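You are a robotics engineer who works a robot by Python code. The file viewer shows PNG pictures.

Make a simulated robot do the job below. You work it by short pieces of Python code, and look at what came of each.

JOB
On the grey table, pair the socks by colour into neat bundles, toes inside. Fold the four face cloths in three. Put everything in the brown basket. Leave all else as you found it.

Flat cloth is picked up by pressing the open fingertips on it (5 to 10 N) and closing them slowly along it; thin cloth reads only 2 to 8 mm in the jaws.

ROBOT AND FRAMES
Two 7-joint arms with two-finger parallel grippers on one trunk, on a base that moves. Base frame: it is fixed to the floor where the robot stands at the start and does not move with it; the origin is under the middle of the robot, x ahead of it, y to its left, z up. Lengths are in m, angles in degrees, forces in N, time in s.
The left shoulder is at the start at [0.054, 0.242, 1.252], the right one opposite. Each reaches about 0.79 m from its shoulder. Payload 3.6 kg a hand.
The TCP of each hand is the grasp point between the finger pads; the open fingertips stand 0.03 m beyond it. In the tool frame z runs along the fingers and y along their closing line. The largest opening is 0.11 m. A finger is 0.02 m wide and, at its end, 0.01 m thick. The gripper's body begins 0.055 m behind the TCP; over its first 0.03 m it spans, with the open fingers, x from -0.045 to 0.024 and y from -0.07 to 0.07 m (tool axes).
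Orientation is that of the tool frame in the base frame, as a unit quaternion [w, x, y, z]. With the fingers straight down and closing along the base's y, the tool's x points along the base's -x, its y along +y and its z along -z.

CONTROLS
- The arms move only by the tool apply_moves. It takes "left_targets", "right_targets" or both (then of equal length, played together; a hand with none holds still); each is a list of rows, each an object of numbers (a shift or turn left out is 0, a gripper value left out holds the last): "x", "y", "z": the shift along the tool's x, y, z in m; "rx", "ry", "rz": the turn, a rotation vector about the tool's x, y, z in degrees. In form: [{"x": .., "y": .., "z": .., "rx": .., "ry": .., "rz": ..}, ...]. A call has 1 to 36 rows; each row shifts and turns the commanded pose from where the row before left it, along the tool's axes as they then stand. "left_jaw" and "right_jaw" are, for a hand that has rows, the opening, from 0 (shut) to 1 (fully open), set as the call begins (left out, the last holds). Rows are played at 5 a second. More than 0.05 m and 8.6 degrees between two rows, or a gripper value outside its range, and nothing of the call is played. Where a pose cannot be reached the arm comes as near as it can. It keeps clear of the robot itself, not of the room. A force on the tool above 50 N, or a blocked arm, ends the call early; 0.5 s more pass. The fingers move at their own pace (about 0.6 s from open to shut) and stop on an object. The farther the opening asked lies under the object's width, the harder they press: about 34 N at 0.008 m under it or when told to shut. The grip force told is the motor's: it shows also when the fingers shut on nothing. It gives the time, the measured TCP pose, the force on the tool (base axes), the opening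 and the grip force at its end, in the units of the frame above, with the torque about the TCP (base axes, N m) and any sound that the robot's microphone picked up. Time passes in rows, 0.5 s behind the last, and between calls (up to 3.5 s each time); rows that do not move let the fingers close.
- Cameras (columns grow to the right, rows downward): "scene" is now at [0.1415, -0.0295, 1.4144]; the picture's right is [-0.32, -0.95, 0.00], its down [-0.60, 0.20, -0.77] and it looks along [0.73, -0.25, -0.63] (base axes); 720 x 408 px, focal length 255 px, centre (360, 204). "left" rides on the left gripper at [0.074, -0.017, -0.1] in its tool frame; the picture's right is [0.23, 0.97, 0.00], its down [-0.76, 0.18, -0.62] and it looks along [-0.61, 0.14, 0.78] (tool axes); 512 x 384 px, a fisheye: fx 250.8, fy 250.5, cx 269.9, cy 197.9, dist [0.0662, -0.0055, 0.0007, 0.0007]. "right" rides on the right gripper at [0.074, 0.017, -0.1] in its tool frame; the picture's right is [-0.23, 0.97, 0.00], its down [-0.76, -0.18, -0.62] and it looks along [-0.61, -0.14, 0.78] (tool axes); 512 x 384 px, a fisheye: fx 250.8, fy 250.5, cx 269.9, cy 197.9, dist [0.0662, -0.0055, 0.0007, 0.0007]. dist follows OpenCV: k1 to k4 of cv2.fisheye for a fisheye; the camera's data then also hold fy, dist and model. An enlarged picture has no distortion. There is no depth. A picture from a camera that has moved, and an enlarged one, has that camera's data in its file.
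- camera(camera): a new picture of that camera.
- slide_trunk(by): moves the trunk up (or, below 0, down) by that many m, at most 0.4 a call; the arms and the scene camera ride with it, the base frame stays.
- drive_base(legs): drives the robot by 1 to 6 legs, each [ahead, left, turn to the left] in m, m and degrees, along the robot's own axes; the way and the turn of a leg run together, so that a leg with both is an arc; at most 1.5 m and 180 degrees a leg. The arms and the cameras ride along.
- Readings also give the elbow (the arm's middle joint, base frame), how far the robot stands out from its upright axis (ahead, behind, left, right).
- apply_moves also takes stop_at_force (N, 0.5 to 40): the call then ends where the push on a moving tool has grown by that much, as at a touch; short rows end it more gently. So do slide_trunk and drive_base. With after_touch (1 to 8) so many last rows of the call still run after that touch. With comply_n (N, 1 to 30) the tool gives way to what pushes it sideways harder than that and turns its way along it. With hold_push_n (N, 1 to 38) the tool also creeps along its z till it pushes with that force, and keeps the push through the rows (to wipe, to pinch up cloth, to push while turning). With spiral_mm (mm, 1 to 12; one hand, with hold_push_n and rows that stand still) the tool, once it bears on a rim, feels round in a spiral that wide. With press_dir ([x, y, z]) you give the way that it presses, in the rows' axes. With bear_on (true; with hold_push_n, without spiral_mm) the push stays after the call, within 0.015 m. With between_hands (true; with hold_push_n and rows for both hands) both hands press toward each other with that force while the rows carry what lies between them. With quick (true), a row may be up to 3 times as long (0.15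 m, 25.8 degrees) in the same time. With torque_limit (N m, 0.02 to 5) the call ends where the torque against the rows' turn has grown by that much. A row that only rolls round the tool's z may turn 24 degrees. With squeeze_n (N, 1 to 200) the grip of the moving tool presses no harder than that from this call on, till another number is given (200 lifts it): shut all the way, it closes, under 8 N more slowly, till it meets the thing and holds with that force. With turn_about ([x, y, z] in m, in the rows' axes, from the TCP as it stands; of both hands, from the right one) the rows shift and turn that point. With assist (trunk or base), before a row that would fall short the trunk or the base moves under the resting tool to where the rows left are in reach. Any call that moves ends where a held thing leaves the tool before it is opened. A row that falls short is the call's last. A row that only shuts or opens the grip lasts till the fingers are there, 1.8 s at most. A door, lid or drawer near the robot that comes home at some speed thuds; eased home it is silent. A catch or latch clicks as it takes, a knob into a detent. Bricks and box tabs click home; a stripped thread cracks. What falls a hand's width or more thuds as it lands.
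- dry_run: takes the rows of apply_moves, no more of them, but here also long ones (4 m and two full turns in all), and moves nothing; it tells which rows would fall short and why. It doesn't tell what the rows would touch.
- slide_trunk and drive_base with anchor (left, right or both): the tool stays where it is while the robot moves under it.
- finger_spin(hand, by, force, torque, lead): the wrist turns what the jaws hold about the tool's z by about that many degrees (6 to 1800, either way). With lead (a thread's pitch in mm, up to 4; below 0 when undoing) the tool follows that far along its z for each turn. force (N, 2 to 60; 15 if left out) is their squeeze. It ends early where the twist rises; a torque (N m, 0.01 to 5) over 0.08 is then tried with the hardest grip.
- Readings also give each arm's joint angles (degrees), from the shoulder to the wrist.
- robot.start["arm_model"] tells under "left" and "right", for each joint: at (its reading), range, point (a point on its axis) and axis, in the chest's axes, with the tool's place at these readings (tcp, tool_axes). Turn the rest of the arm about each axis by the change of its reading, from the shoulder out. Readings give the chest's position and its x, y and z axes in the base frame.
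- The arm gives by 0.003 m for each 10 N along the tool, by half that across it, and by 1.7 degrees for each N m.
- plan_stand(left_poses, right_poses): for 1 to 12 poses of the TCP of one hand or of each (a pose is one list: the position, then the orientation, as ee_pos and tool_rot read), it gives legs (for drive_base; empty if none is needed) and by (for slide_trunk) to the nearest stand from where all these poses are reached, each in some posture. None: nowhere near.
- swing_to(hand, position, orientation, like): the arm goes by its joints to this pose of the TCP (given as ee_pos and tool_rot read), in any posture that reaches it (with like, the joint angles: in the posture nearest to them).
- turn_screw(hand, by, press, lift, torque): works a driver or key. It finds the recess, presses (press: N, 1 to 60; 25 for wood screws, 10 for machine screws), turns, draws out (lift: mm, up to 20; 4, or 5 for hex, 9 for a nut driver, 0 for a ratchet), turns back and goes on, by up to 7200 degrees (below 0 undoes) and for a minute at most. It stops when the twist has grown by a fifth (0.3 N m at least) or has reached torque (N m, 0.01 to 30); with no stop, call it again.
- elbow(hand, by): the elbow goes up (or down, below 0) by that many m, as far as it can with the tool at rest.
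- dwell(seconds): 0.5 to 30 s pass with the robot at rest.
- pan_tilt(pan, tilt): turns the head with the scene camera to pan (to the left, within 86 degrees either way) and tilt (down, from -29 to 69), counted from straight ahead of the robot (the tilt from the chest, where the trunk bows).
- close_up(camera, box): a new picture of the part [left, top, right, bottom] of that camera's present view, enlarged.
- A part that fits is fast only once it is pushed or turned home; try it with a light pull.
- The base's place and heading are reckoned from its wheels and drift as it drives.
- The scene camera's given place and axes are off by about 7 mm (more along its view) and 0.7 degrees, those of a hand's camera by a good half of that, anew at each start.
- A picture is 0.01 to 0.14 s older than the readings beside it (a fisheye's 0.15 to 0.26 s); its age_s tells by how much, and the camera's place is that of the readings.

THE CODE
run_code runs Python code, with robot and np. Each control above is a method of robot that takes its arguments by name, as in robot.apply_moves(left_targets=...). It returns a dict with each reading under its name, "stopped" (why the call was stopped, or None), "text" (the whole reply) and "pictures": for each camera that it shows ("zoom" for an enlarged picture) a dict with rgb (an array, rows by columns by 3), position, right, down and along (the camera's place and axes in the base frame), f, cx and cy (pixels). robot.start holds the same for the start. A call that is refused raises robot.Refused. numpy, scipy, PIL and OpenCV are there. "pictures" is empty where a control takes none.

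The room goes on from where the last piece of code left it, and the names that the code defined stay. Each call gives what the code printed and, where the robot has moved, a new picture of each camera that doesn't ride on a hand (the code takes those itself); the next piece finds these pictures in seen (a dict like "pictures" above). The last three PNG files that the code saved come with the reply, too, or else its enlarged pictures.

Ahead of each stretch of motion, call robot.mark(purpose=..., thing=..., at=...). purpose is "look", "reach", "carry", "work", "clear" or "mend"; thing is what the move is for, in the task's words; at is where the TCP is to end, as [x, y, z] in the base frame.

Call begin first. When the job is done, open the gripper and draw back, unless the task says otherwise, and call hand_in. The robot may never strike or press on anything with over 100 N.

Request:
begin()

```text
The code runs in /workdir/runs/start0.
time: 0.0
left_ee_pos: [0.559, 0.1257, 0.9979]
left_tool_rot: [0.001, 0.0, 1.0, 0.004]
left_wrist_force: [0.0, 0.0, 0.0]
left_ft_torque: [0.0, 0.0, 0.0]
left_gripper_width: 0.1102
left_grasp_force: 0.0
left_joint angles: [53.4, -20.7, 7.4, 71.3, 50.9, -163.0, 73.1]
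left_elbow: [0.2912, 0.1351, 1.0771]
right_ee_pos: [0.419, -0.2883, 1.0145]
right_tool_rot: [-0.001, -0.005, 1.0, -0.001]
right_wrist_force: [0.0, 0.0, 0.0]
right_ft_torque: [0.0, 0.0, 0.0]
right_gripper_width: 0.1102
right_grasp_force: 0.1
right_joint angles: [114.1, 57.8, -122.3, 115.3, -112.3, 84.6, -150.6]
right_elbow: [0.2359, -0.4931, 1.2968]
trunk travel left (down, up): [-0.367, 0.396]
robot x, y, heading: [-0.0012, -0.0012, 0.0]
stands out: [0.61, 0.33, 0.31, 0.57]
chest position: [0.0347, -0.0003, 1.2535]
chest axes: [[0.9955, 0.0, -0.0946], [0.0, 1.0, 0.0002], [0.0946, -0.0002, 0.9955]]
head pan, tilt: [-18.6, 39.3]
at 0 s; pictures: scene
```

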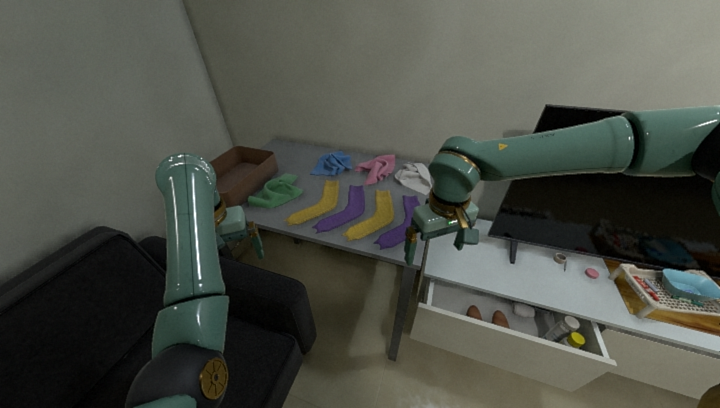

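```python
print(robot.start.keys())
for k,v in robot.start.items():
    if k not in ('pictures','text'): print(k, v)
p=robot.start['pictures']['scene']
print({k:v for k,v in p.items() if k!='rgb'})
z=robot.close_up(camera='scene', box=[190,120,460,273])
print(z['text'])
from PIL import Image
Image.fromarray(z['pictures']['zoom']['rgb']).save('z0.png')
l=robot.camera(camera='left'); r=robot.camera(camera='right')
print(l['text'])
Image.fromarray(l['pictures']['left']['rgb']).save('l0.png')
Image.fromarray(r['pictures']['right']['rgb']).save('r0.png')
```

```text
dict_keys(['stopped', 'text', 'time', 'left_ee_pos', 'left_tool_rot', 'left_wrist_force', 'left_ft_torque', 'left_gripper_width', 'left_grasp_force', 'left_joint angles', 'left_elbow', 'right_ee_pos', 'right_tool_rot', 'right_wrist_force', 'right_ft_torque', 'right_gripper_width', 'right_grasp_force', 'right_joint angles', 'right_elbow', 'trunk travel left (down, up)', 'robot x, y, heading', 'stands out', 'chest position', 'chest axes', 'head pan, tilt', 'pictures', 'arm_model'])
stopped None
time 0.0
left_ee_pos [0.559, 0.1257, 0.9979]
left_tool_rot [0.001, 0.0, 1.0, 0.004]
left_wrist_force [0.0, 0.0, 0.0]
left_ft_torque [0.0, 0.0, 0.0]
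left_gripper_width 0.1102
left_grasp_force 0.0
left_joint angles [53.4, -20.7, 7.4, 71.3, 50.9, -163.0, 73.1]
left_elbow [0.2912, 0.1351, 1.0771]
right_ee_pos [0.419, -0.2883, 1.0145]
right_tool_rot [-0.001, -0.005, 1.0, -0.001]
right_wrist_force [0.0, 0.0, 0.0]
right_ft_torque [0.0, 0.0, 0.0]
right_gripper_width 0.1102
right_grasp_force 0.1
right_joint angles [114.1, 57.8, -122.3, 115.3, -112.3, 84.6, -150.6]
right_elbow [0.2359, -0.4931, 1.2968]
trunk travel left (down, up) [-0.367, 0.396]
robot x, y, heading [-0.0012, -0.0012, 0.0]
stands out [0.61, 0.33, 0.31, 0.57]
chest position [0.0347, -0.0003, 1.2535]
chest axes [[0.9955, 0.0, -0.0946], [0.0, 1.0, 0.0002], [0.0946, -0.0002, 0.9955]]
head pan, tilt [-18.6, 39.3]
arm_model {'left': {'at': [53.4, -20.69, 7.35, 71.32, 50.91, -163.04, 73.06], 'range': [[-66.0, 170.0], [-23.0, 147.0], [-147.0, 147.0], [2.0, 144.0], [-164.0, 164.0], [-164.0, 164.0], [-172.0, 172.0]], 'point': [[0.0193, 0.1739, 0.0002], [0.0193, 0.2419, 0.0002], [0.0897, 0.2088, -0.052], [0.272, 0.1352, -0.1513], [0.3639, 0.1243, -0.1231], [0.5274, 0.1244, -0.0153], [0.5327, 0.1249, -0.07]], 'axis': [[0.0, -1.0, 0.0002], [0.5958, 0.0001, 0.8031], [-0.7514, 0.3534, 0.5573], [-0.2052, -0.9278, 0.3117], [-0.8348, -0.0003, -0.5506], [-0.8729, -0.256, 0.4153], [-0.0969, -0.0089, 0.9953]], 'slides': [False, False, False, False, False, False, False], 'tcp': [0.5458, 0.1261, -0.2044], 'tool_axes': [[-0.9953, 0.0008, -0.0969], [0.0, 1.0, 0.0089], [0.0969, 0.0089, -0.9953]]}, 'right': {'at': [114.1, 57.79, -122.3, 115.32, -112.32, 84.6, -150.65], 'range': [[-66.0, 170.0], [-23.0, 147.0], [-147.0, 147.0], [2.0, 144.0], [-164.0, 164.0], [-164.0, 164.0], [-172.0, 172.0]], 'point': [[0.0193, -0.1735, 0.0002], [0.0193, -0.2415, 0.0003], [0.0649, -0.3207, 0.0207], [0.1965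, -0.4924, 0.0626], [0.2736, -0.4382, 0.041], [0.3871, -0.2876, -0.0118], [0.3922, -0.2877, -0.0666]], 'axis': [[0.0, -1.0, 0.0002], [0.4088, -0.0002, -0.9126], [0.4864, -0.8461, 0.218], [0.0671, 0.285, 0.9562], [0.5795, 0.769, -0.2699], [-0.3829, 0.7493, -0.5403], [0.0935, -0.0027, -0.9956]], 'slides': [False, False, False, False, False, False, False], 'tcp': [0.4048, -0.2881, -0.201], 'tool_axes': [[-0.9956, -0.0097, -0.0935], [-0.0094, 1.0, -0.0036], [0.0935, -0.0027, -0.9956]]}}
{'position': array([ 0.1415, -0.0295,  1.4144]), 'right': array([-0.3187, -0.9479,  0.    ]), 'down': array([-0.6001,  0.2017, -0.774 ]), 'along': array([ 0.7337, -0.2467, -0.6331]), 'f': 254.8, 'cx': 360.0, 'cy': 204.0, 'age_s': 0.039}
2.67 times; it has an f, cx and cy of its own
taken
at 0 s; pictures: z0.png, l0.png, r0.png
```

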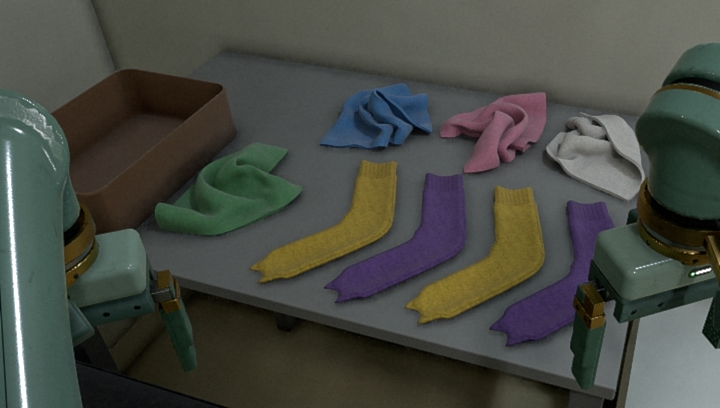

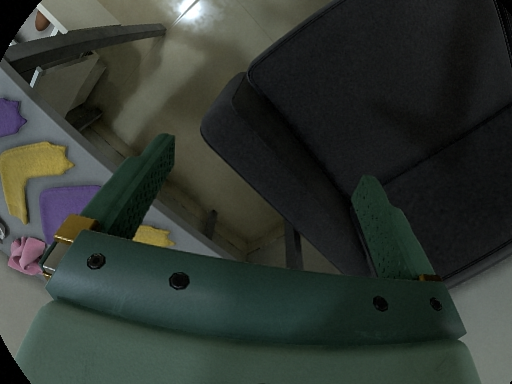

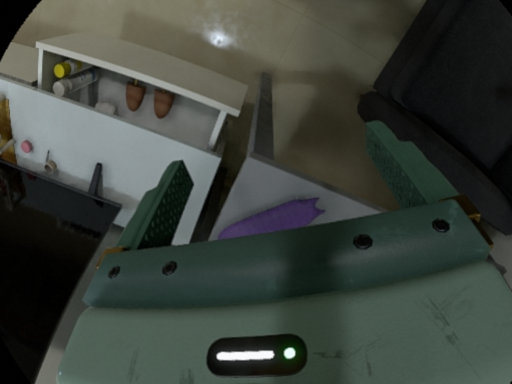

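```python
import cv2
from PIL import Image, ImageDraw
from scipy.spatial.transform import Rotation as Rot
np.set_printoptions(precision=4, suppress=True)
def ray(p,u,v):
    if 'dist' in p and p.get('model','').find('fish')>=0:
        K=np.array([[p['f'],0,p['cx']],[0,p['fy'],p['cy']],[0,0,1.]])
        xd=(u-p['cx'])/p['f']; yd=(v-p['cy'])/p['fy']
        rd=np.hypot(xd,yd); th=rd; k=p['dist']
        for i in range(20):
            th=rd/(1+k[0]*th**2+k[1]*th**4+k[2]*th**6+k[3]*th**8)
        s=np.sin(th)/max(rd,1e-9)
        d=np.array(p['right'])*xd*s+np.array(p['down'])*yd*s+np.array(p['along'])*np.cos(th)
    else:
        d=np.array(p['right'])*(u-p['cx'])/p['f']+np.array(p['down'])*(v-p['cy'])/p.get('fy',p['f'])+np.array(p['along'])
    return np.array(p['position']), d/np.linalg.norm(d)
def onz(p,u,v,z):
    o,d=ray(p,u,v); return o+d*(z-o[2])/d[2]
def tri(*obs):
    A=np.zeros((3,3)); b=np.zeros(3); rs=[]
    for p,u,v in obs:
        o,d=ray(p,u,v); M=np.eye(3)-np.outer(d,d); A+=M; b+=M@o; rs.append((o,M))
    X=np.linalg.solve(A,b)
    return X,[round(float(np.linalg.norm(M@(X-o))),4) for o,M in rs]
def proj(p,X):
    X=np.asarray(X,float); d=X-np.array(p['position'])
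    x=d@np.array(p['right']); y=d@np.array(p['down']); z=d@np.array(p['along'])
    if 'dist' in p and p.get('model','').find('fish')>=0:
        r=np.hypot(x,y); th=np.arctan2(r,z); k=p['dist']
        thd=th*(1+k[0]*th**2+k[1]*th**4+k[2]*th**6+k[3]*th**8)
        s=thd/np.maximum(r,1e-9)
        return np.stack([p['cx']+p['f']*x*s,p['cy']+p['fy']*y*s],-1)
    return np.stack([p['cx']+p['f']*x/z,p['cy']+p.get('fy',p['f'])*y/z],-1)
def save(p,name,scale=1):
    im=Image.fromarray(p['rgb'] if isinstance(p,dict) else p)
    if scale!=1: im=im.resize((int(im.width*scale),int(im.height*scale)),Image.LANCZOS)
    im.save(name)
def zoom(cam,box):
    return robot.close_up(camera=cam,box=[int(b) for b in box])['pictures']['zoom']
def cam(c):
    return robot.camera(camera=c)['pictures'][c]
S0=robot.start['pictures']['scene']; L0=l['pictures']['left']; R0=r['pictures']['right']; Z0=z['pictures']['zoom']
print({k:v for k,v in R0.items() if k!='rgb'})
print({k:v for k,v in Z0.items() if k!='rgb'})
print('corner',tri((Z0,618,396),(R0,251,156)))
print('foot',tri((S0,392,359),(R0,266,73),(L0,165,32)))
za=zoom('scene',[270,165,430,255]); save(za,'za.png',1.5)
zb=zoom('scene',[300,135,440,215]); save(zb,'zb.png',1.5)
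zc=zoom('scene',[195,135,325,215]); save(zc,'zc.png',1.5)
```

```text
{'position': array([ 0.3464, -0.2729,  1.1137]), 'right': array([ 0.2178,  0.976 , -0.0017]), 'down': array([ 0.7637, -0.1693,  0.6229]), 'along': array([ 0.6077, -0.1371, -0.7823]), 'f': 250.8, 'cx': 269.9, 'cy': 197.9, 'fy': 250.5, 'dist': array([ 0.0662, -0.0055,  0.0007,  0.0007]), 'model': 'fisheye', 'age_s': 0.216}
{'position': array([ 0.1415, -0.0295,  1.4144]), 'right': array([-0.3187, -0.9479,  0.    ]), 'down': array([-0.6001,  0.2017, -0.774 ]), 'along': array([ 0.7337, -0.2467, -0.6331]), 'f': 679.6, 'cx': 453.3, 'cy': 224.0, 'age_s': 0.039}
corner (array([ 0.4987, -0.3322,  0.8247]), [0.0016, 0.0016])
foot (array([ 0.5831, -0.3486, -0.1064]), [0.0182, 0.0231, 0.0148])
at 0 s; pictures: za.png, zb.png, zc.png
```

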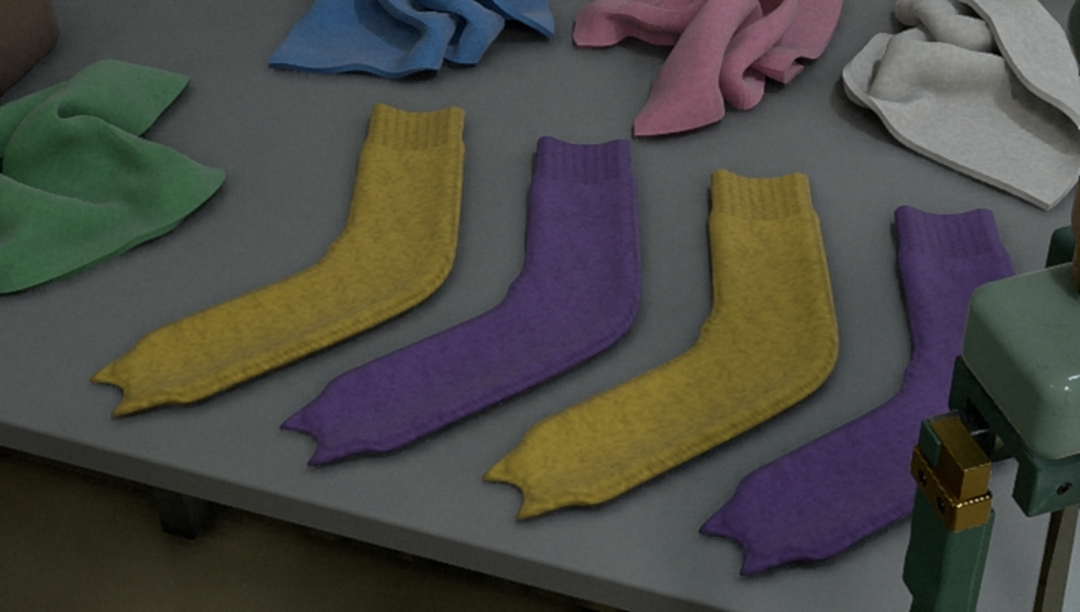

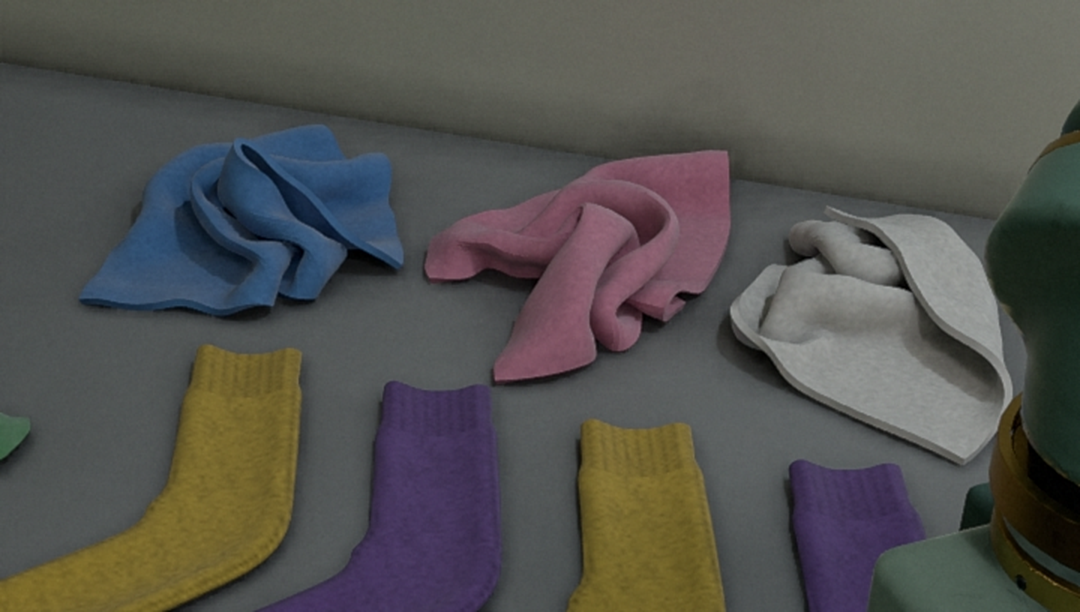

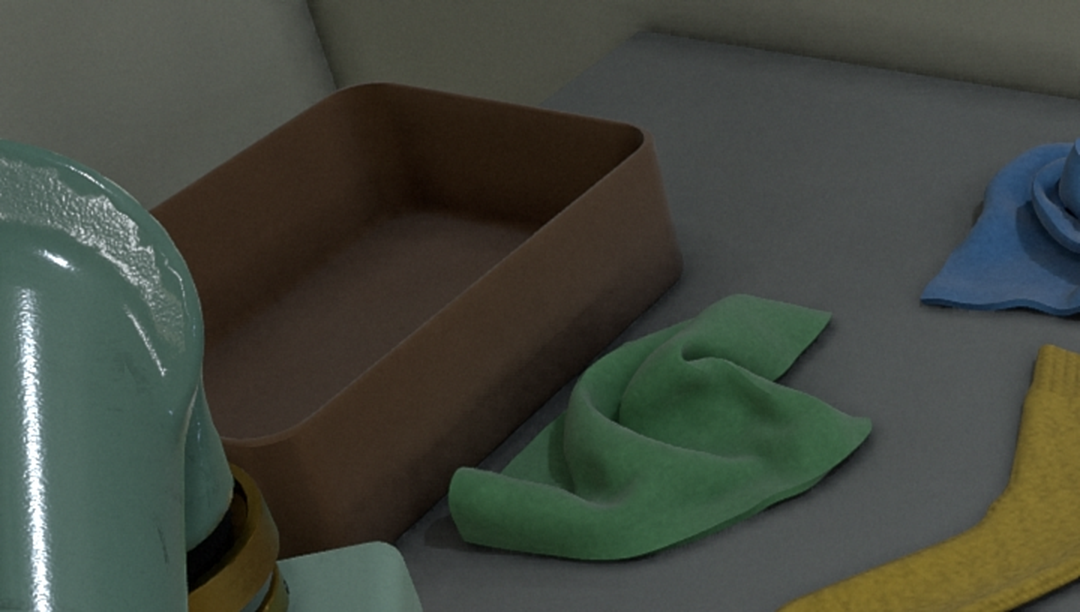

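```python
zr=zoom('right',[200,130,400,280]); save(zr,'zr.png',1.5)
zl=zoom('left',[0,70,220,290]); save(zl,'zl.png',1.5)
print(zr['rgb'].shape, zl['rgb'].shape, za['rgb'].shape)
print({k:v for k,v in zr.items() if k!='rgb'})
zd=zoom('scene',[370,210,470,380]); save(zd,'zd.png',1.5); print(zd['rgb'].shape)
```

```text
(512, 512, 3) (512, 512, 3) (408, 720, 3)
{'position': array([ 0.3464, -0.2729,  1.1137]), 'right': array([ 0.2178,  0.976 , -0.0017]), 'down': array([ 0.7637, -0.1693,  0.6229]), 'along': array([ 0.6077, -0.1371, -0.7823]), 'f': 587.8, 'cx': 172.1, 'cy': 236.4, 'age_s': 0.216}
(408, 720, 3)
at 0 s; pictures: zr.png, zl.png, zd.png
```

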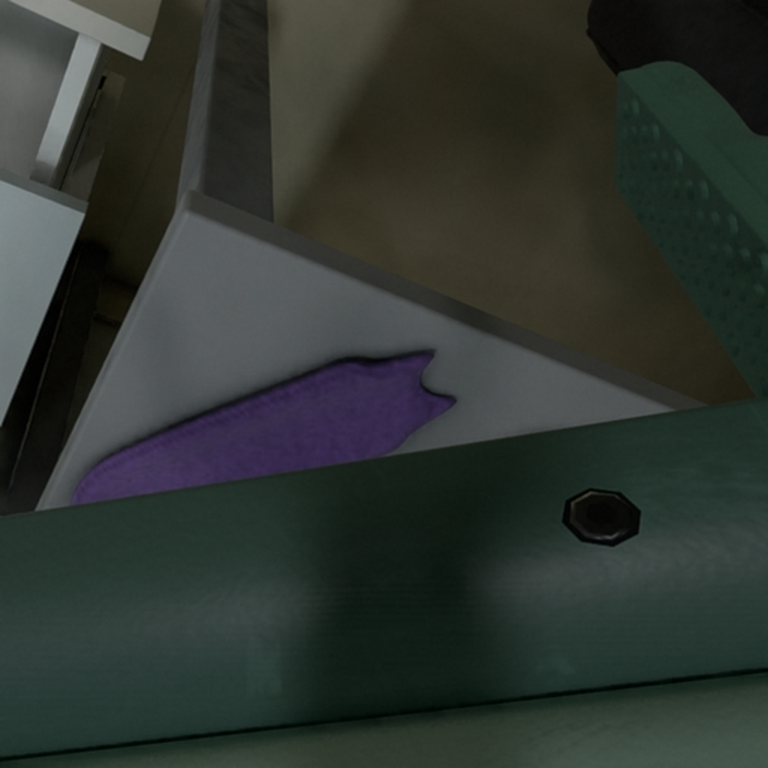

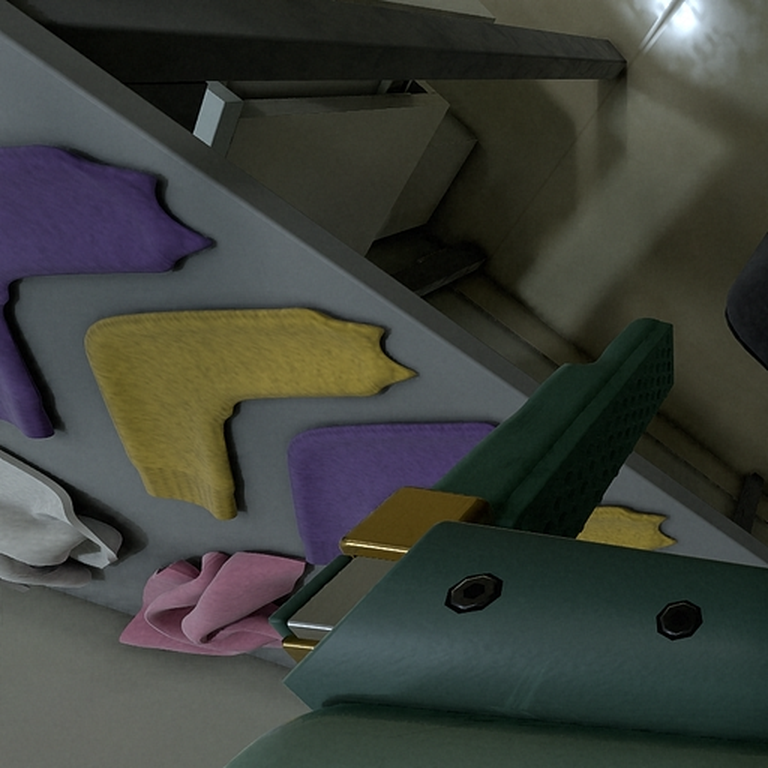

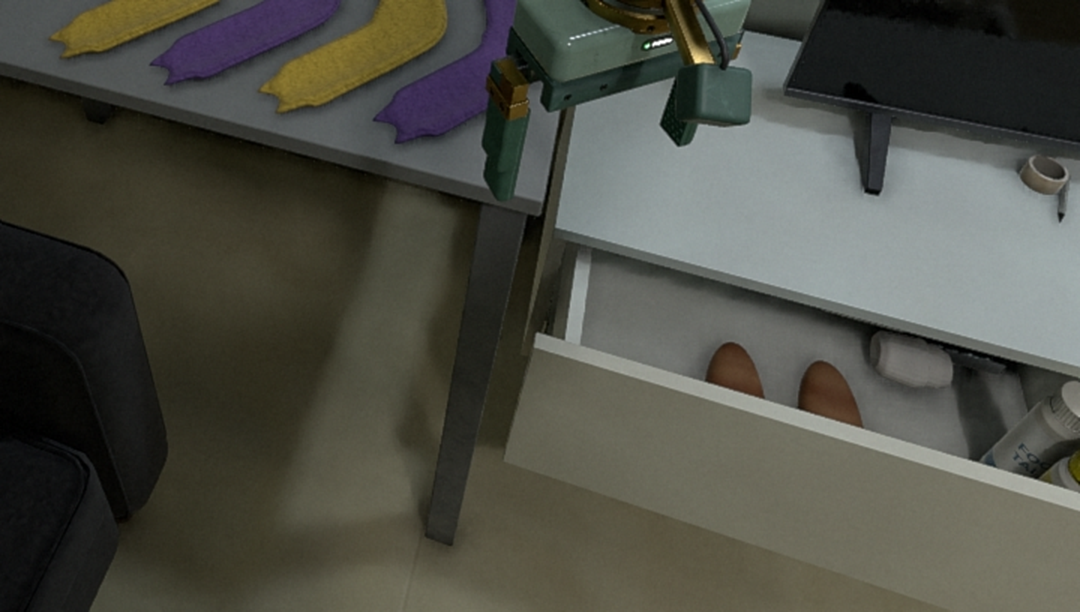

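```python
s=1.5
def P(p,u,v,s=1.5): return (p,u/s,v/s)
print('P2 toe a',tri(P(za,699,532),P(zr,457,402),P(zl,216,244)))
print('P2 toe b',tri(P(za,741,576),P(zr,435,351),P(zl,159,178)))
print('Y2 toe a',tri(P(za,484,478),P(zl,417,375)))
print('Y2 toe b',tri(P(za,519,520),P(zl,384,329)))
print('Y1 toe a',tri(P(za,91,380),P(zl,676,543)))
print('Y1 toe b',tri(P(za,113,416),P(zl,670,516)))
print('Y2 cuff',tri(P(za,713,171),P(zl,235,518)))
print('corner',tri(P(zd,541,203),P(zr,190,202)))
print('pink',tri(P(zb,728,151),P(zl,120,641)))
print('foot',tri(P(zd,427,537),P(zl,626,67)), onz(zd,440/s,542/s,0))
```

```text
P2 toe a (array([ 0.6493, -0.2439,  0.7966]), [0.0042, 0.0061, 0.0025])
P2 toe b (array([ 0.6152, -0.2516,  0.7984]), [0.0051, 0.0071, 0.0027])
Y2 toe a (array([ 0.7238, -0.1607,  0.7945]), [0.0013, 0.0013])
Y2 toe b (array([ 0.6894, -0.1688,  0.7963]), [0.0008, 0.0008])
Y1 toe a (array([0.8576, 0.018 , 0.8005]), [0.0054, 0.0054])
Y1 toe b (array([0.8377, 0.0099, 0.7883]), [0.0039, 0.0039])
Y2 cuff (array([ 0.9105, -0.3551,  0.8052]), [0.001, 0.001])
corner (array([ 0.4995, -0.3304,  0.8284]), [0.0057, 0.0057])
pink (array([ 1.1046, -0.5255,  0.8346]), [0.0021, 0.0021])
foot (array([ 0.596 , -0.3418, -0.1101]), [0.0068, 0.0068]) [ 0.5558 -0.3391  0.    ]
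at 0 s; pictures: none, as the robot has not moved
```

```python
ZT=0.793
def topview(pics,org,ang,ur,vr,res=0.001,z=None,grid=0.05,name=None):
    # u: forward axis (picture up), v: left axis (picture left)
    z=ZT if z is None else z
    a=np.radians(ang); eu=np.array([np.cos(a),np.sin(a),0]); ev=np.array([-np.sin(a),np.cos(a),0])
    us=np.arange(ur[1],ur[0],-res); vs=np.arange(vr[1],vr[0],-res)
    U,V=np.meshgrid(us,vs,indexing='ij')
    X=np.array([org[0],org[1],z])+U[...,None]*eu+V[...,None]*ev
    out=np.zeros(U.shape+(3,),np.uint8)
    for p in pics:
        uv=proj(p,X).astype(np.float32)
        h,w=p['rgb'].shape[:2]
        front=((X-np.array(p['position']))@np.array(p['along']))>0.01
        m=(uv[...,0]>=0)&(uv[...,0]<w-1)&(uv[...,1]>=0)&(uv[...,1]<h-1)&front
        im=cv2.remap(np.ascontiguousarray(p['rgb']),uv[...,0]-0.5,uv[...,1]-0.5,cv2.INTER_CUBIC,borderMode=cv2.BORDER_REPLICATE)
        out[m]=im[m]
    out=np.clip(255*(out/255.)**0.75,0,255).astype(np.uint8)
    im=Image.fromarray(out); raw=out.copy()
    if grid:
        ov=Image.new('RGBA',im.size,(0,0,0,0)); d=ImageDraw.Draw(ov)
        for u in np.arange(np.ceil(ur[0]/grid)*grid,ur[1],grid):
            y=(ur[1]-u)/res; d.line([(0,y),(im.width,y)],fill=(255,255,255,60)); d.text((2,y-10),'%.2f'%u,fill=(255,255,0,255))
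        for v in np.arange(np.ceil(vr[0]/grid)*grid,vr[1],grid):
            x=(vr[1]-v)/res; d.line([(x,0),(x,im.height)],fill=(255,255,255,60)); d.text((x+2,2),'%.2f'%v,fill=(0,255,255,255))
        im=Image.alpha_composite(im.convert('RGBA'),ov).convert('RGB')
    if name: im.save(name)
    return raw
topview([S0,Z0,zc,zb,za],(0,0),0,(-0.1,1.8),(-1.0,0.9),res=0.002,grid=0.1,name='top.png')
topview([S0],(0,0),0,(-0.4,1.6),(-1.3,1.3),res=0.003,z=0.0,grid=0.2,name='floor.png')
for uv in [(0,421),(650,597)]: print(onz(za,uv[0]/s,uv[1]/s,ZT))
print(onz(zd,541/s,203/s,ZT), onz(zc,645/s,30/s,ZT), onz(zb,990/s,218/s,ZT), onz(zd,560/s,112/s,ZT))
```

```text
[0.8415 0.0644 0.793 ]
[ 0.6262 -0.2132  0.793 ]
[ 0.5278 -0.3479  0.793 ] [1.5612 0.0029 0.793 ] [ 1.0467 -0.6809  0.793 ] [ 0.6117 -0.4137  0.793 ]
at 0 s; pictures: top.png, floor.png
```

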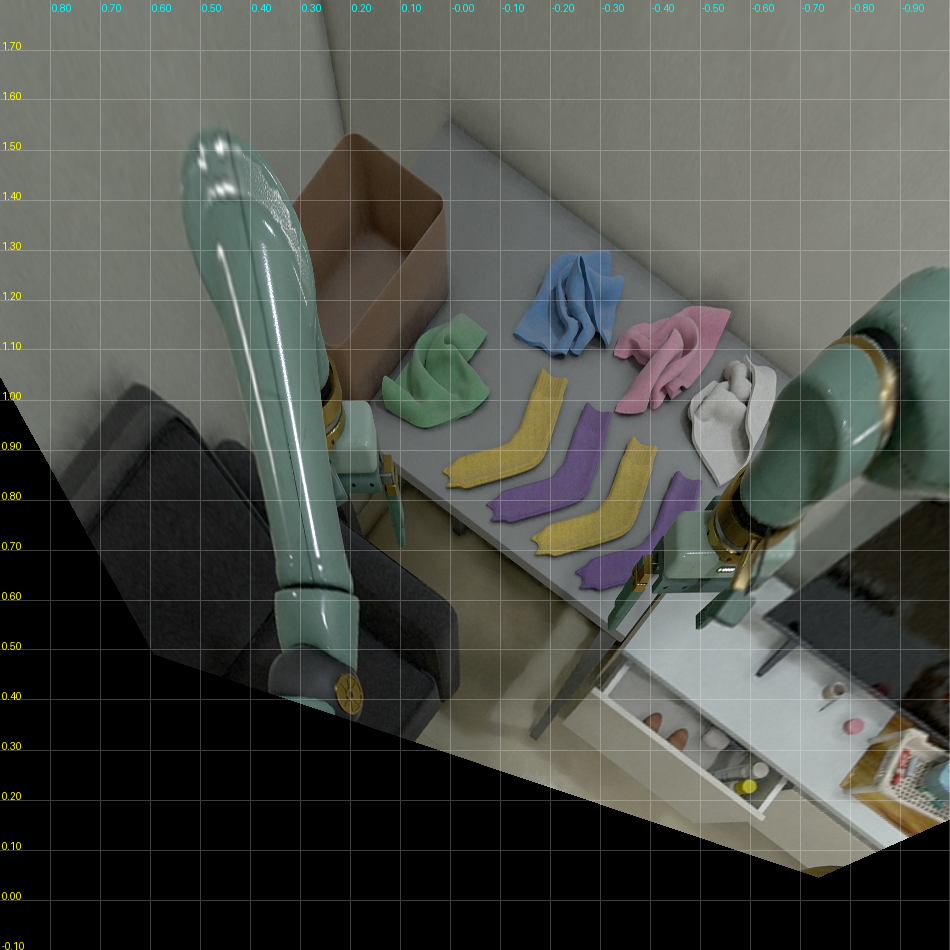

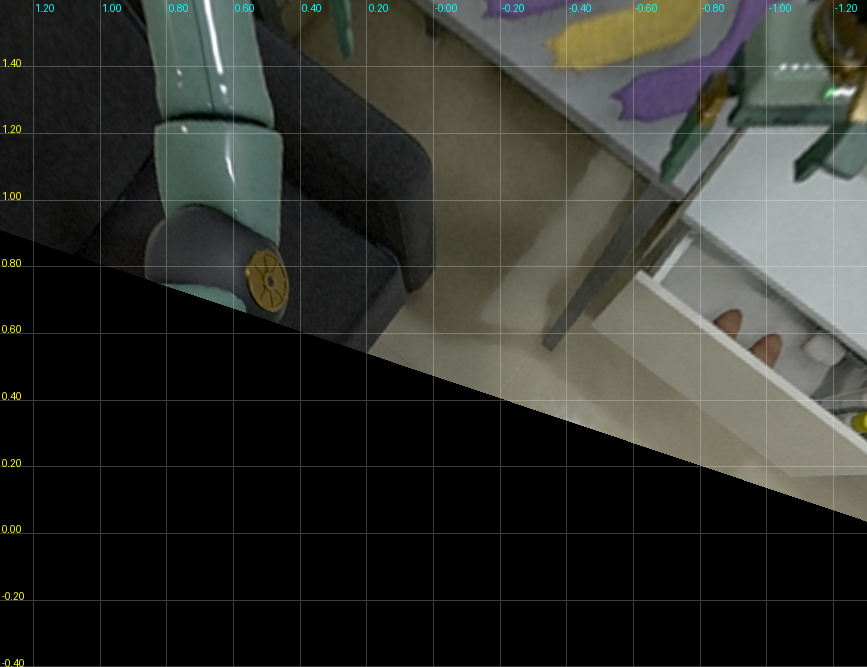

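```python
robot.mark(purpose='look',thing='floor between sofa and grey table',at=[0.419,-0.288,1.014])
o=robot.pan_tilt(pan=0,tilt=66)
print(o['text'])
S1=cam('scene')
save(S1,'s1.png',1.6)
topview([S0,S1],(0,0),0,(-0.4,1.2),(-0.9,0.9),res=0.002,z=0.0,grid=0.1,name='floor.png')
```

```text
time: 1.3
left_ee_pos: [0.559, 0.1257, 0.9979]
left_tool_rot: [0.001, 0.001, 1.0, 0.004]
left_wrist_force: [0.0, 0.0, 0.0]
left_ft_torque: [0.0, 0.01, 0.0]
left_gripper_width: 0.1102
left_grasp_force: 0.0
left_joint angles: [53.4, -20.7, 7.4, 71.3, 50.9, -163.0, 73.1]
left_elbow: [0.2912, 0.1351, 1.0771]
right_ee_pos: [0.419, -0.2883, 1.0145]
right_tool_rot: [-0.001, -0.005, 1.0, -0.001]
right_wrist_force: [0.0, 0.1, 0.3]
right_ft_torque: [-0.02, 0.0, 0.0]
right_gripper_width: 0.1102
right_grasp_force: 0.1
right_joint angles: [114.1, 57.8, -122.3, 115.3, -112.3, 84.6, -150.6]
right_elbow: [0.2359, -0.4931, 1.2968]
trunk travel left (down, up): [-0.367, 0.396]
robot x, y, heading: [-0.0012, -0.0012, 0.0]
stands out: [0.61, 0.33, 0.31, 0.57]
chest position: [0.0347, -0.0003, 1.2535]
chest axes: [[0.9955, 0.0, -0.0946], [0.0, 1.0, 0.0002], [0.0946, -0.0002, 0.9955]]
head pan, tilt: [0.0, 65.9]
at 1 s; pictures: scene, s1.png, floor.png
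```

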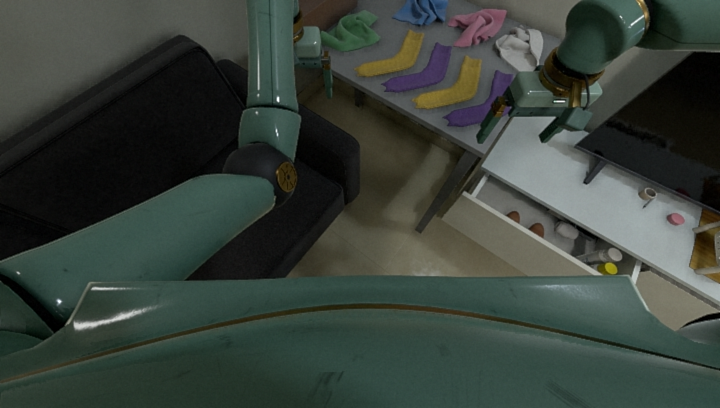

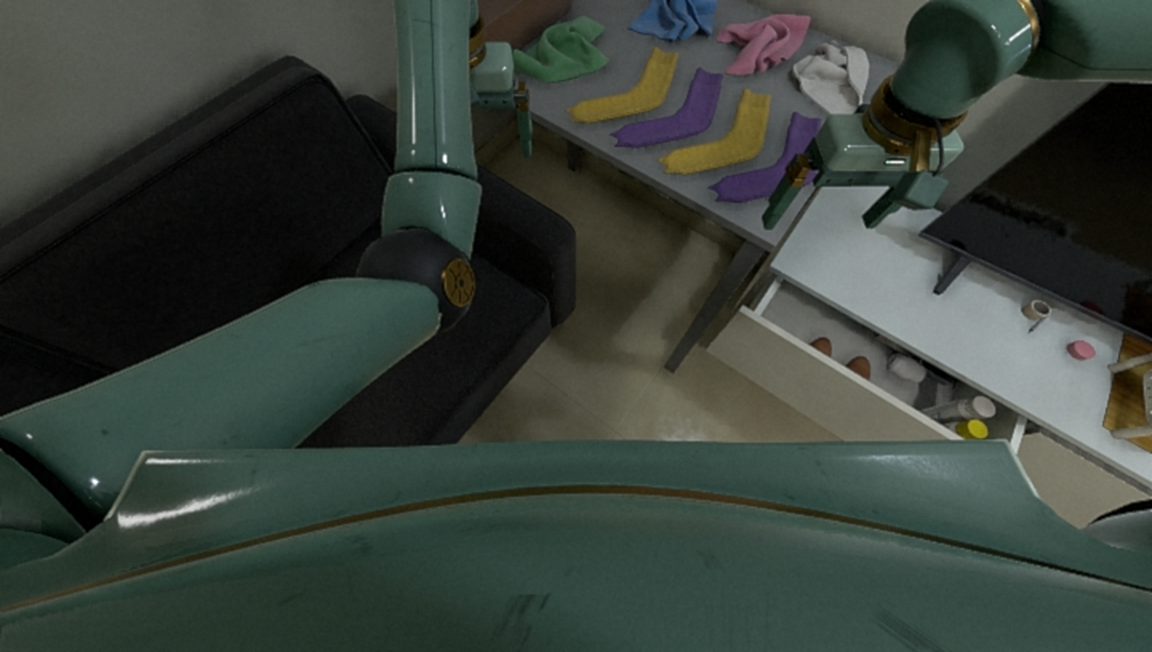

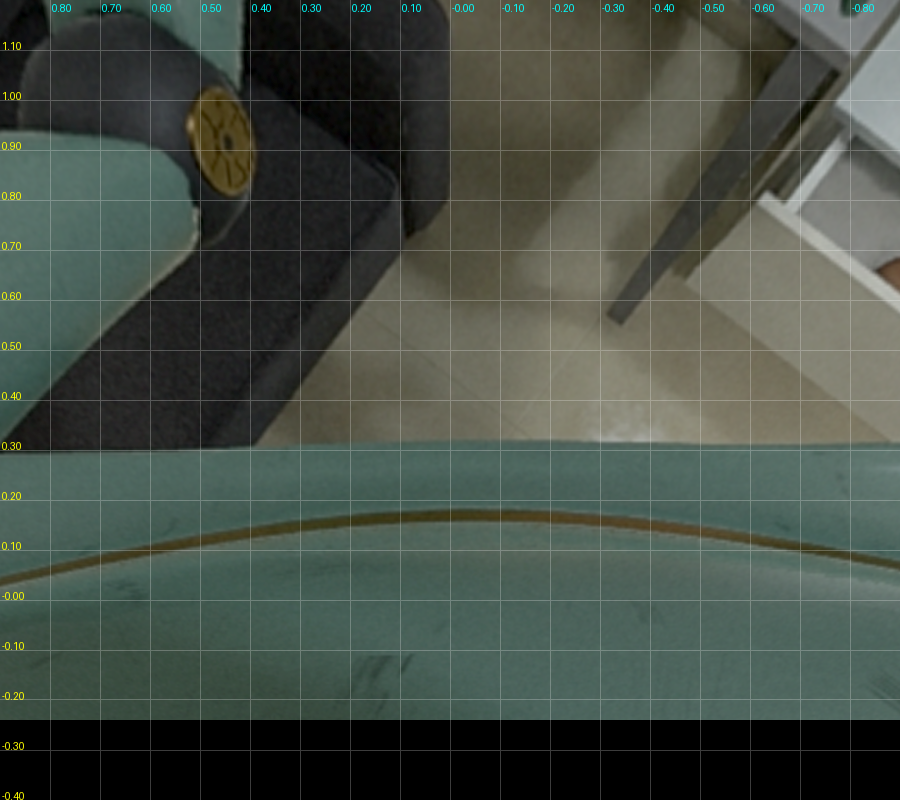

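```python
def bright(p,name,scale=1.5,g=0.55):
    a=(255*(p['rgb']/255.)**g).astype(np.uint8); save(a,name,scale)
z1=zoom('scene',[250,110,500,280]); bright(z1,'a.png')
z2=zoom('left',[150,0,370,220]); bright(z2,'b.png')
z3=zoom('right',[200,0,460,220]); bright(z3,'c.png')
```

```text
at 1 s; pictures: a.png, b.png, c.png
```

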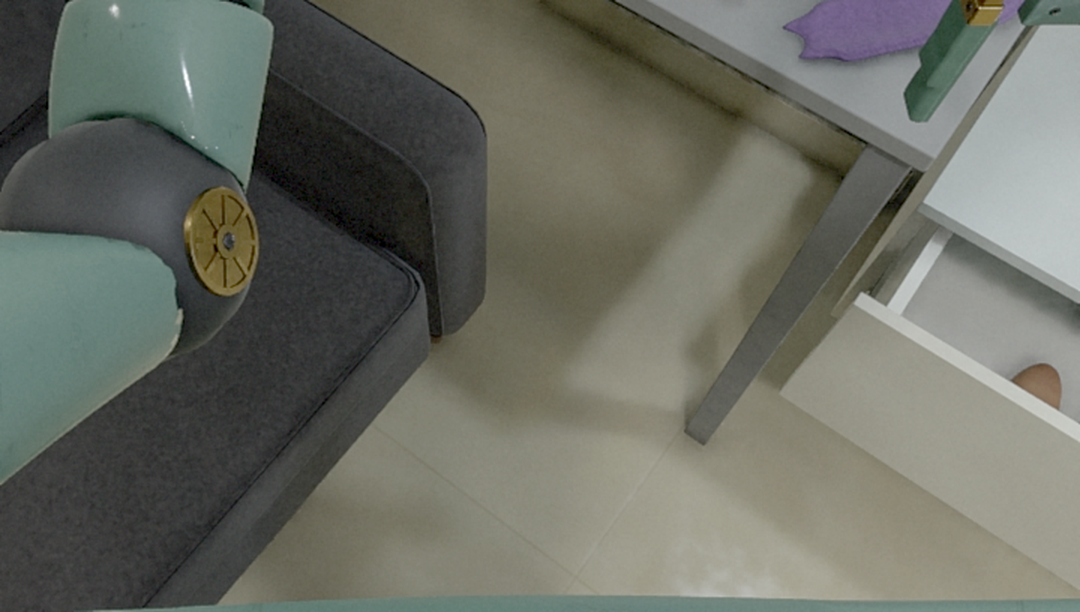

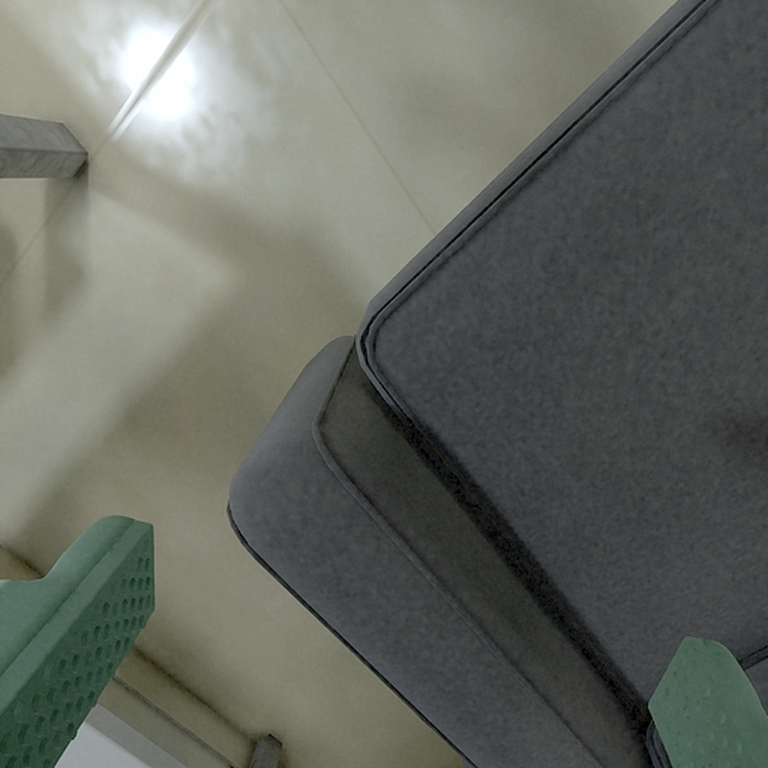

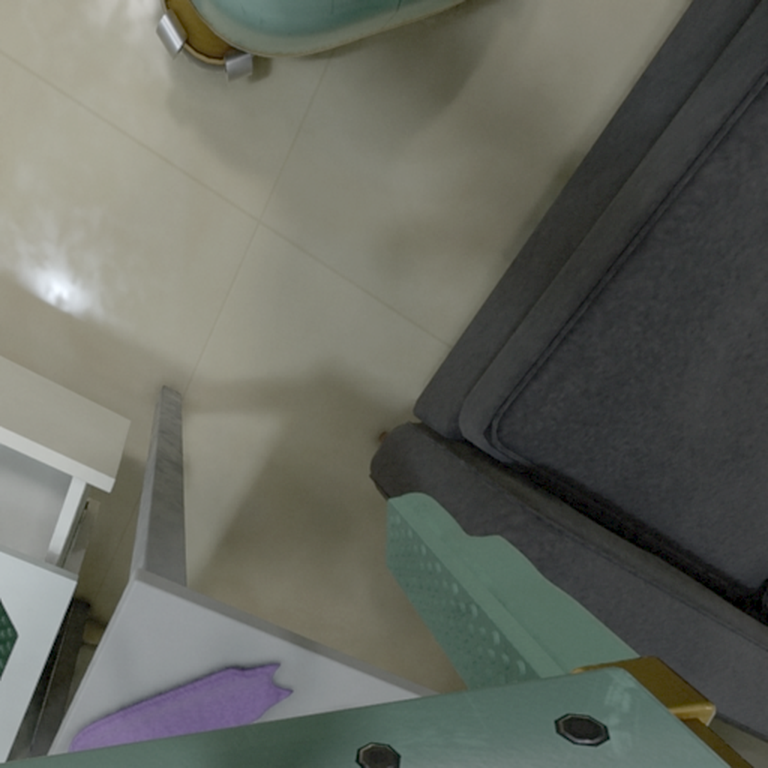

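```python
ANG=-37.3; ORG=np.array([0.5278,-0.3479])
def T2B(u,v,z=None):
    a=np.radians(ANG); x=ORG[0]+u*np.cos(a)-v*np.sin(a); y=ORG[1]+u*np.sin(a)+v*np.cos(a)
    return np.array([x,y]) if z is None else np.array([x,y,z])
def B2T(X):
    a=np.radians(ANG); d=np.array(X[:2])-ORG
    r=[d[0]*np.cos(a)+d[1]*np.sin(a),-d[0]*np.sin(a)+d[1]*np.cos(a)]
    return np.array(r+list(X[2:]))
for n,obs in dict(seat=[P(z1,413,280),P(z2,370,345),P(z3,493,437)],arm_in=[P(z1,427,185),P(z2,317,430)],arm_out=[P(z1,482,120),P(z2,229,510)],
    drawer=[P(z1,860,294),P(z3,111,490)],drawer_low=[P(z1,781,392),P(z3,130,421)],foot=[P(z1,688,431),P(z2,86,155),P(z3,180,392)],corner=[P(z1,931,157),P(z3,139,575)],
    tile=[P(z1,576,578),P(z3,259,222)],tv=[P(z1,921,205),P(z3,77,574)],sofa_low=[P(z1,430,352),P(z3,415,412)]).items():
    X,e=tri(*obs); print(n,X,B2T(X),e)
print('sofa line', [B2T(onz(z3,u/s,v/s,zz)) for u,v,zz in [(415,412,0.15),(690,0,0.15)]])
print('wheel',[onz(z3,u/s,v/s,0.07) for u,v in [(160,35),(175,55),(238,79),(210,65)]])
print('body',[onz(z3,u/s,v/s,0.2) for u,v in [(200,10),(250,52),(300,56),(380,30),(460,3)]])
print('robot',B2T([0,0]))
import inspect
print([m for m in dir(robot) if not m.startswith('_')])
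```

```text
seat [0.6271 0.0922 0.395 ] [-0.1877  0.4102  0.395 ] [0.0066, 0.0044, 0.0057]
arm_in [0.6683 0.0661 0.5437] [-0.1391  0.4145  0.5437] [0.003, 0.003]
arm_out [0.7448 0.0055 0.5563] [-0.0415  0.4126  0.5563] [0.0014, 0.0014]
drawer [ 0.5414 -0.3911  0.5277] [ 0.0369 -0.0261  0.5277] [0.0063, 0.0063]
drawer_low [ 0.5296 -0.3839  0.2711] [ 0.0233 -0.0276  0.2711] [0.0071, 0.0071]
foot [ 0.5741 -0.3183 -0.0385] [ 0.0189  0.0516 -0.0385] [0.0127, 0.0088, 0.0149]
corner [ 0.5103 -0.3321  0.8102] [-0.0235  0.0019  0.8102] [0.0071, 0.0071]
tile [ 0.3388 -0.1341  0.0155] [-0.2799  0.0555  0.0155] [0.005, 0.005]
tv [ 0.6141 -0.4477  0.5783] [ 0.1292 -0.0271  0.5783] [0.0092, 0.0092]
sofa_low [0.6463 0.0819 0.1402] [-0.1662  0.4137  0.1402] [0.001, 0.001]
sofa line [array([-0.1669,  0.408 ,  0.15  ]), array([-0.6547,  0.399 ,  0.15  ])]
wheel [array([ 0.1211, -0.2483,  0.07  ]), array([ 0.1423, -0.2328,  0.07  ]), array([ 0.1819, -0.1539,  0.07  ]), array([ 0.1612, -0.1888,  0.07  ])]
body [array([ 0.1413, -0.2029,  0.2   ]), array([ 0.1845, -0.152 ,  0.2   ]), array([ 0.2003, -0.0954,  0.2   ]), array([ 0.2005, -0.0046,  0.2   ]), array([0.2   , 0.0825, 0.2   ])]
robot [-0.6307 -0.0431]
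['Refused', 'start']
at 1 s; pictures: none, as the robot has not moved
```

```python
def q2R(q): return Rot.from_quat([q[1],q[2],q[3],q[0]])
def R2q(R):
    q=R.as_quat(); return [float(q[3]),float(q[0]),float(q[1]),float(q[2])]
RD=Rot.from_matrix(np.array([[-1,0,0],[0,1,0],[0,0,-1.]]))
def ori(yaw=0,tilt=0,tdir=0):
    # table-frame yaw (0: closing along v, camera toward the robot); tilt: fingers point outward toward table direction tdir
    R=Rot.from_euler('z',yaw+ANG,degrees=True)*RD
    a=np.radians(tdir+ANG); ax=np.array([np.sin(a),-np.cos(a),0])
    return Rot.from_rotvec(ax*np.radians(tilt))*R
last=robot.start
def pose(h,o=None):
    o=o or last
    return np.array(o[h+'_ee_pos']),q2R(o[h+'_tool_rot'])
def row(p0,R0,p1,R1):
    d=R0.inv().apply(p1-p0); r=(R0.inv()*R1).as_rotvec(degrees=True)
    return dict(x=float(d[0]),y=float(d[1]),z=float(d[2]),rx=float(r[0]),ry=float(r[1]),rz=float(r[2]))
print(ori(0,30,0).apply([0,0,1]), T2B(1,0)-ORG)
p0,R0_=pose('left')
o=robot.dry_run(left_targets=[row(p0,R0_,np.array([0.75,0.24,0.82]),RD)]); print(o['text'])
for x in [0.6,0.65,0.7,0.75,0.8,0.85,0.9,1.0,1.1]:
    o=robot.plan_stand(left_poses=[[x,0.24,0.82]+R2q(RD)]); print(x,o['text'])
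```

```text
[ 0.3977 -0.303  -0.866 ] [ 0.7955 -0.606 ]
left hand would fall short: row 1 (row 1: the arm is stretched; short by 0.167 m and 0.0 degrees; the last pose is in reach with the trunk moved by -0.25 m; with assist the robot looks for a place from which the rows are in reach)
0.6 legs: []
by: -0.2
0.65 legs: []
by: -0.3
0.7 legs: [[0.075, 0.0, 0.0]]
by: -0.3
0.75 legs: [[0.15, 0.0, 0.0]]
by: -0.2
0.8 legs: [[0.15, 0.0, 0.0]]
by: -0.3
0.85 legs: [[0.225, 0.0, 0.0]]
by: -0.3
0.9 legs: [[0.3, -0.075, 0.0]]
by: -0.2
1.0 legs: [[0.375, -0.075, 0.0]]
by: -0.3
1.1 legs: [[0.375, -0.075, 0.0], [0.0, 0.0, -15.0]]
by: -0.3
at 1 s; pictures: scene
```

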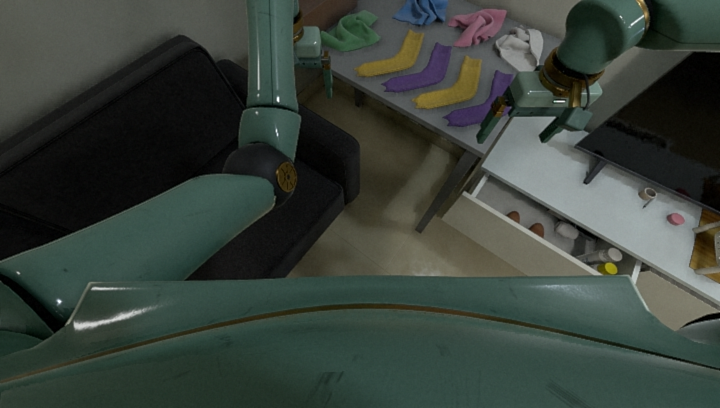

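```python
for x in [0.6,0.62,0.65,0.68,0.72,0.76,0.78,0.8,0.82,0.85,0.88]:
    o=robot.dry_run(left_targets=[row(p0,R0_,np.array([x,0.24,0.82]),RD)]); print(x,o['text'][:230])
def stand(o):
    x=y=h=0
    for a,b,c in o['legs']:
        x+=a*np.cos(np.radians(h))-b*np.sin(np.radians(h)); y+=a*np.sin(np.radians(h))+b*np.cos(np.radians(h)); h+=c
    return B2T([x,y]),h-ANG,o['by']
for name,(u,v,zz,t,td) in dict(blue=(0.45,0.48,0.82,0,0),blue2=(0.45,0.48,0.82,25,10),basket=(0.2,0.79,0.85,0,0),basket2=(0.2,0.79,0.85,25,45),pink=(0.47,0.27,0.82,0,0)).items():
    o=robot.plan_stand(left_poses=[list(map(float,T2B(u,v,zz)))+R2q(ori(td,t,td))]); print(name,o['text'], stand(o) if o.get('legs') is not None else None)
```

```text
0.6 every row is in reach
0.62 left hand would fall short: row 1 (row 1: the arm is stretched; short by 0.02 m and 0.0 degrees; the last pose is in reach with the trunk moved by -0.1 m; with assist the robot looks for a place from which the rows are in reach)
0.65 left hand would fall short: row 1 (row 1: the arm is stretched; short by 0.062 m and 0.0 degrees; the last pose is in reach with the trunk moved by -0.15 m; with assist the robot looks for a place from which the rows are in reach)
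0.68 left hand would fall short: row 1 (row 1: the arm is stretched; short by 0.097 m and 0.0 degrees; the last pose is in reach with the trunk moved by -0.2 m; with assist the robot looks for a place from which the rows are in reach)
0.72 left hand would fall short: row 1 (row 1: the arm is stretched; short by 0.139 m and 0.0 degrees; the last pose is in reach with the trunk moved by -0.3 m; with assist the robot looks for a place from which the rows are in reach)
0.76 left hand would fall short: row 1 (row 1: the arm is stretched; short by 0.176 m and 0.0 degrees; the last pose is in reach with the trunk moved by -0.3 m; with assist the robot looks for a place from which the rows are in reach)
0.78 left hand would fall short: row 1 (row 1: the arm is stretched; short by 0.195 m and 0.0 degrees; the last pose is in reach with the trunk moved by -0.35 m; with assist the robot looks for a place from which the rows are in reach)
0.8 left hand would fall short: row 1 (row 1: the arm is stretched; short by 0.213 m and 0.0 degrees; no clear posture reaches the last pose from here; it does with the base 0.1 m ahead and 0.0 to the left and the trunk moved by -0.3;
0.82 left hand would fall short: row 1 (row 1: the arm is stretched; short by 0.231 m and 0.0 degrees; no clear posture reaches the last pose from here; it does with the base 0.1 m ahead and 0.0 to the left and the trunk moved by -0.3;
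0.85 left hand would fall short: row 1 (row 1: the arm is stretched; short by 0.259 m and 0.0 degrees; no clear posture reaches the last pose from here; it does with the base 0.2 m ahead and 0.0 to the left and the trunk moved by -0.15
0.88 left hand would fall short: row 1 (row 1: the arm is stretched; short by 0.286 m and 0.0 degrees; no clear posture reaches the last pose from here; it does with the base 0.2 m ahead and 0.0 to the left and the trunk moved by -0.3;
blue legs: [[0.375, -0.075, 0.0], [0.0, 0.0, -60.0]]
by: -0.3 (array([-0.2869,  0.1245]), -22.700000000000003, -0.3)
blue2 legs: [[0.375, -0.075, 0.0], [0.0, 0.0, -60.0]]
by: -0.2 (array([-0.2869,  0.1245]), -22.700000000000003, -0.2)
basket legs: [[0.375, -0.075, 0.0], [0.0, 0.0, -30.0]]
by: -0.2 (array([-0.2869,  0.1245]), 7.299999999999997, -0.2)
basket2 legs: [[0.375, -0.075, 0.0], [0.0, 0.0, -15.0]]
by: -0.3 (array([-0.2869,  0.1245]), 22.299999999999997, -0.3)
pink legs: [[0.375, -0.075, 0.0], [0.0, 0.0, -90.0]]
by: -0.3 (array([-0.2869,  0.1245]), -52.7, -0.3)
at 1 s; pictures: scene
```

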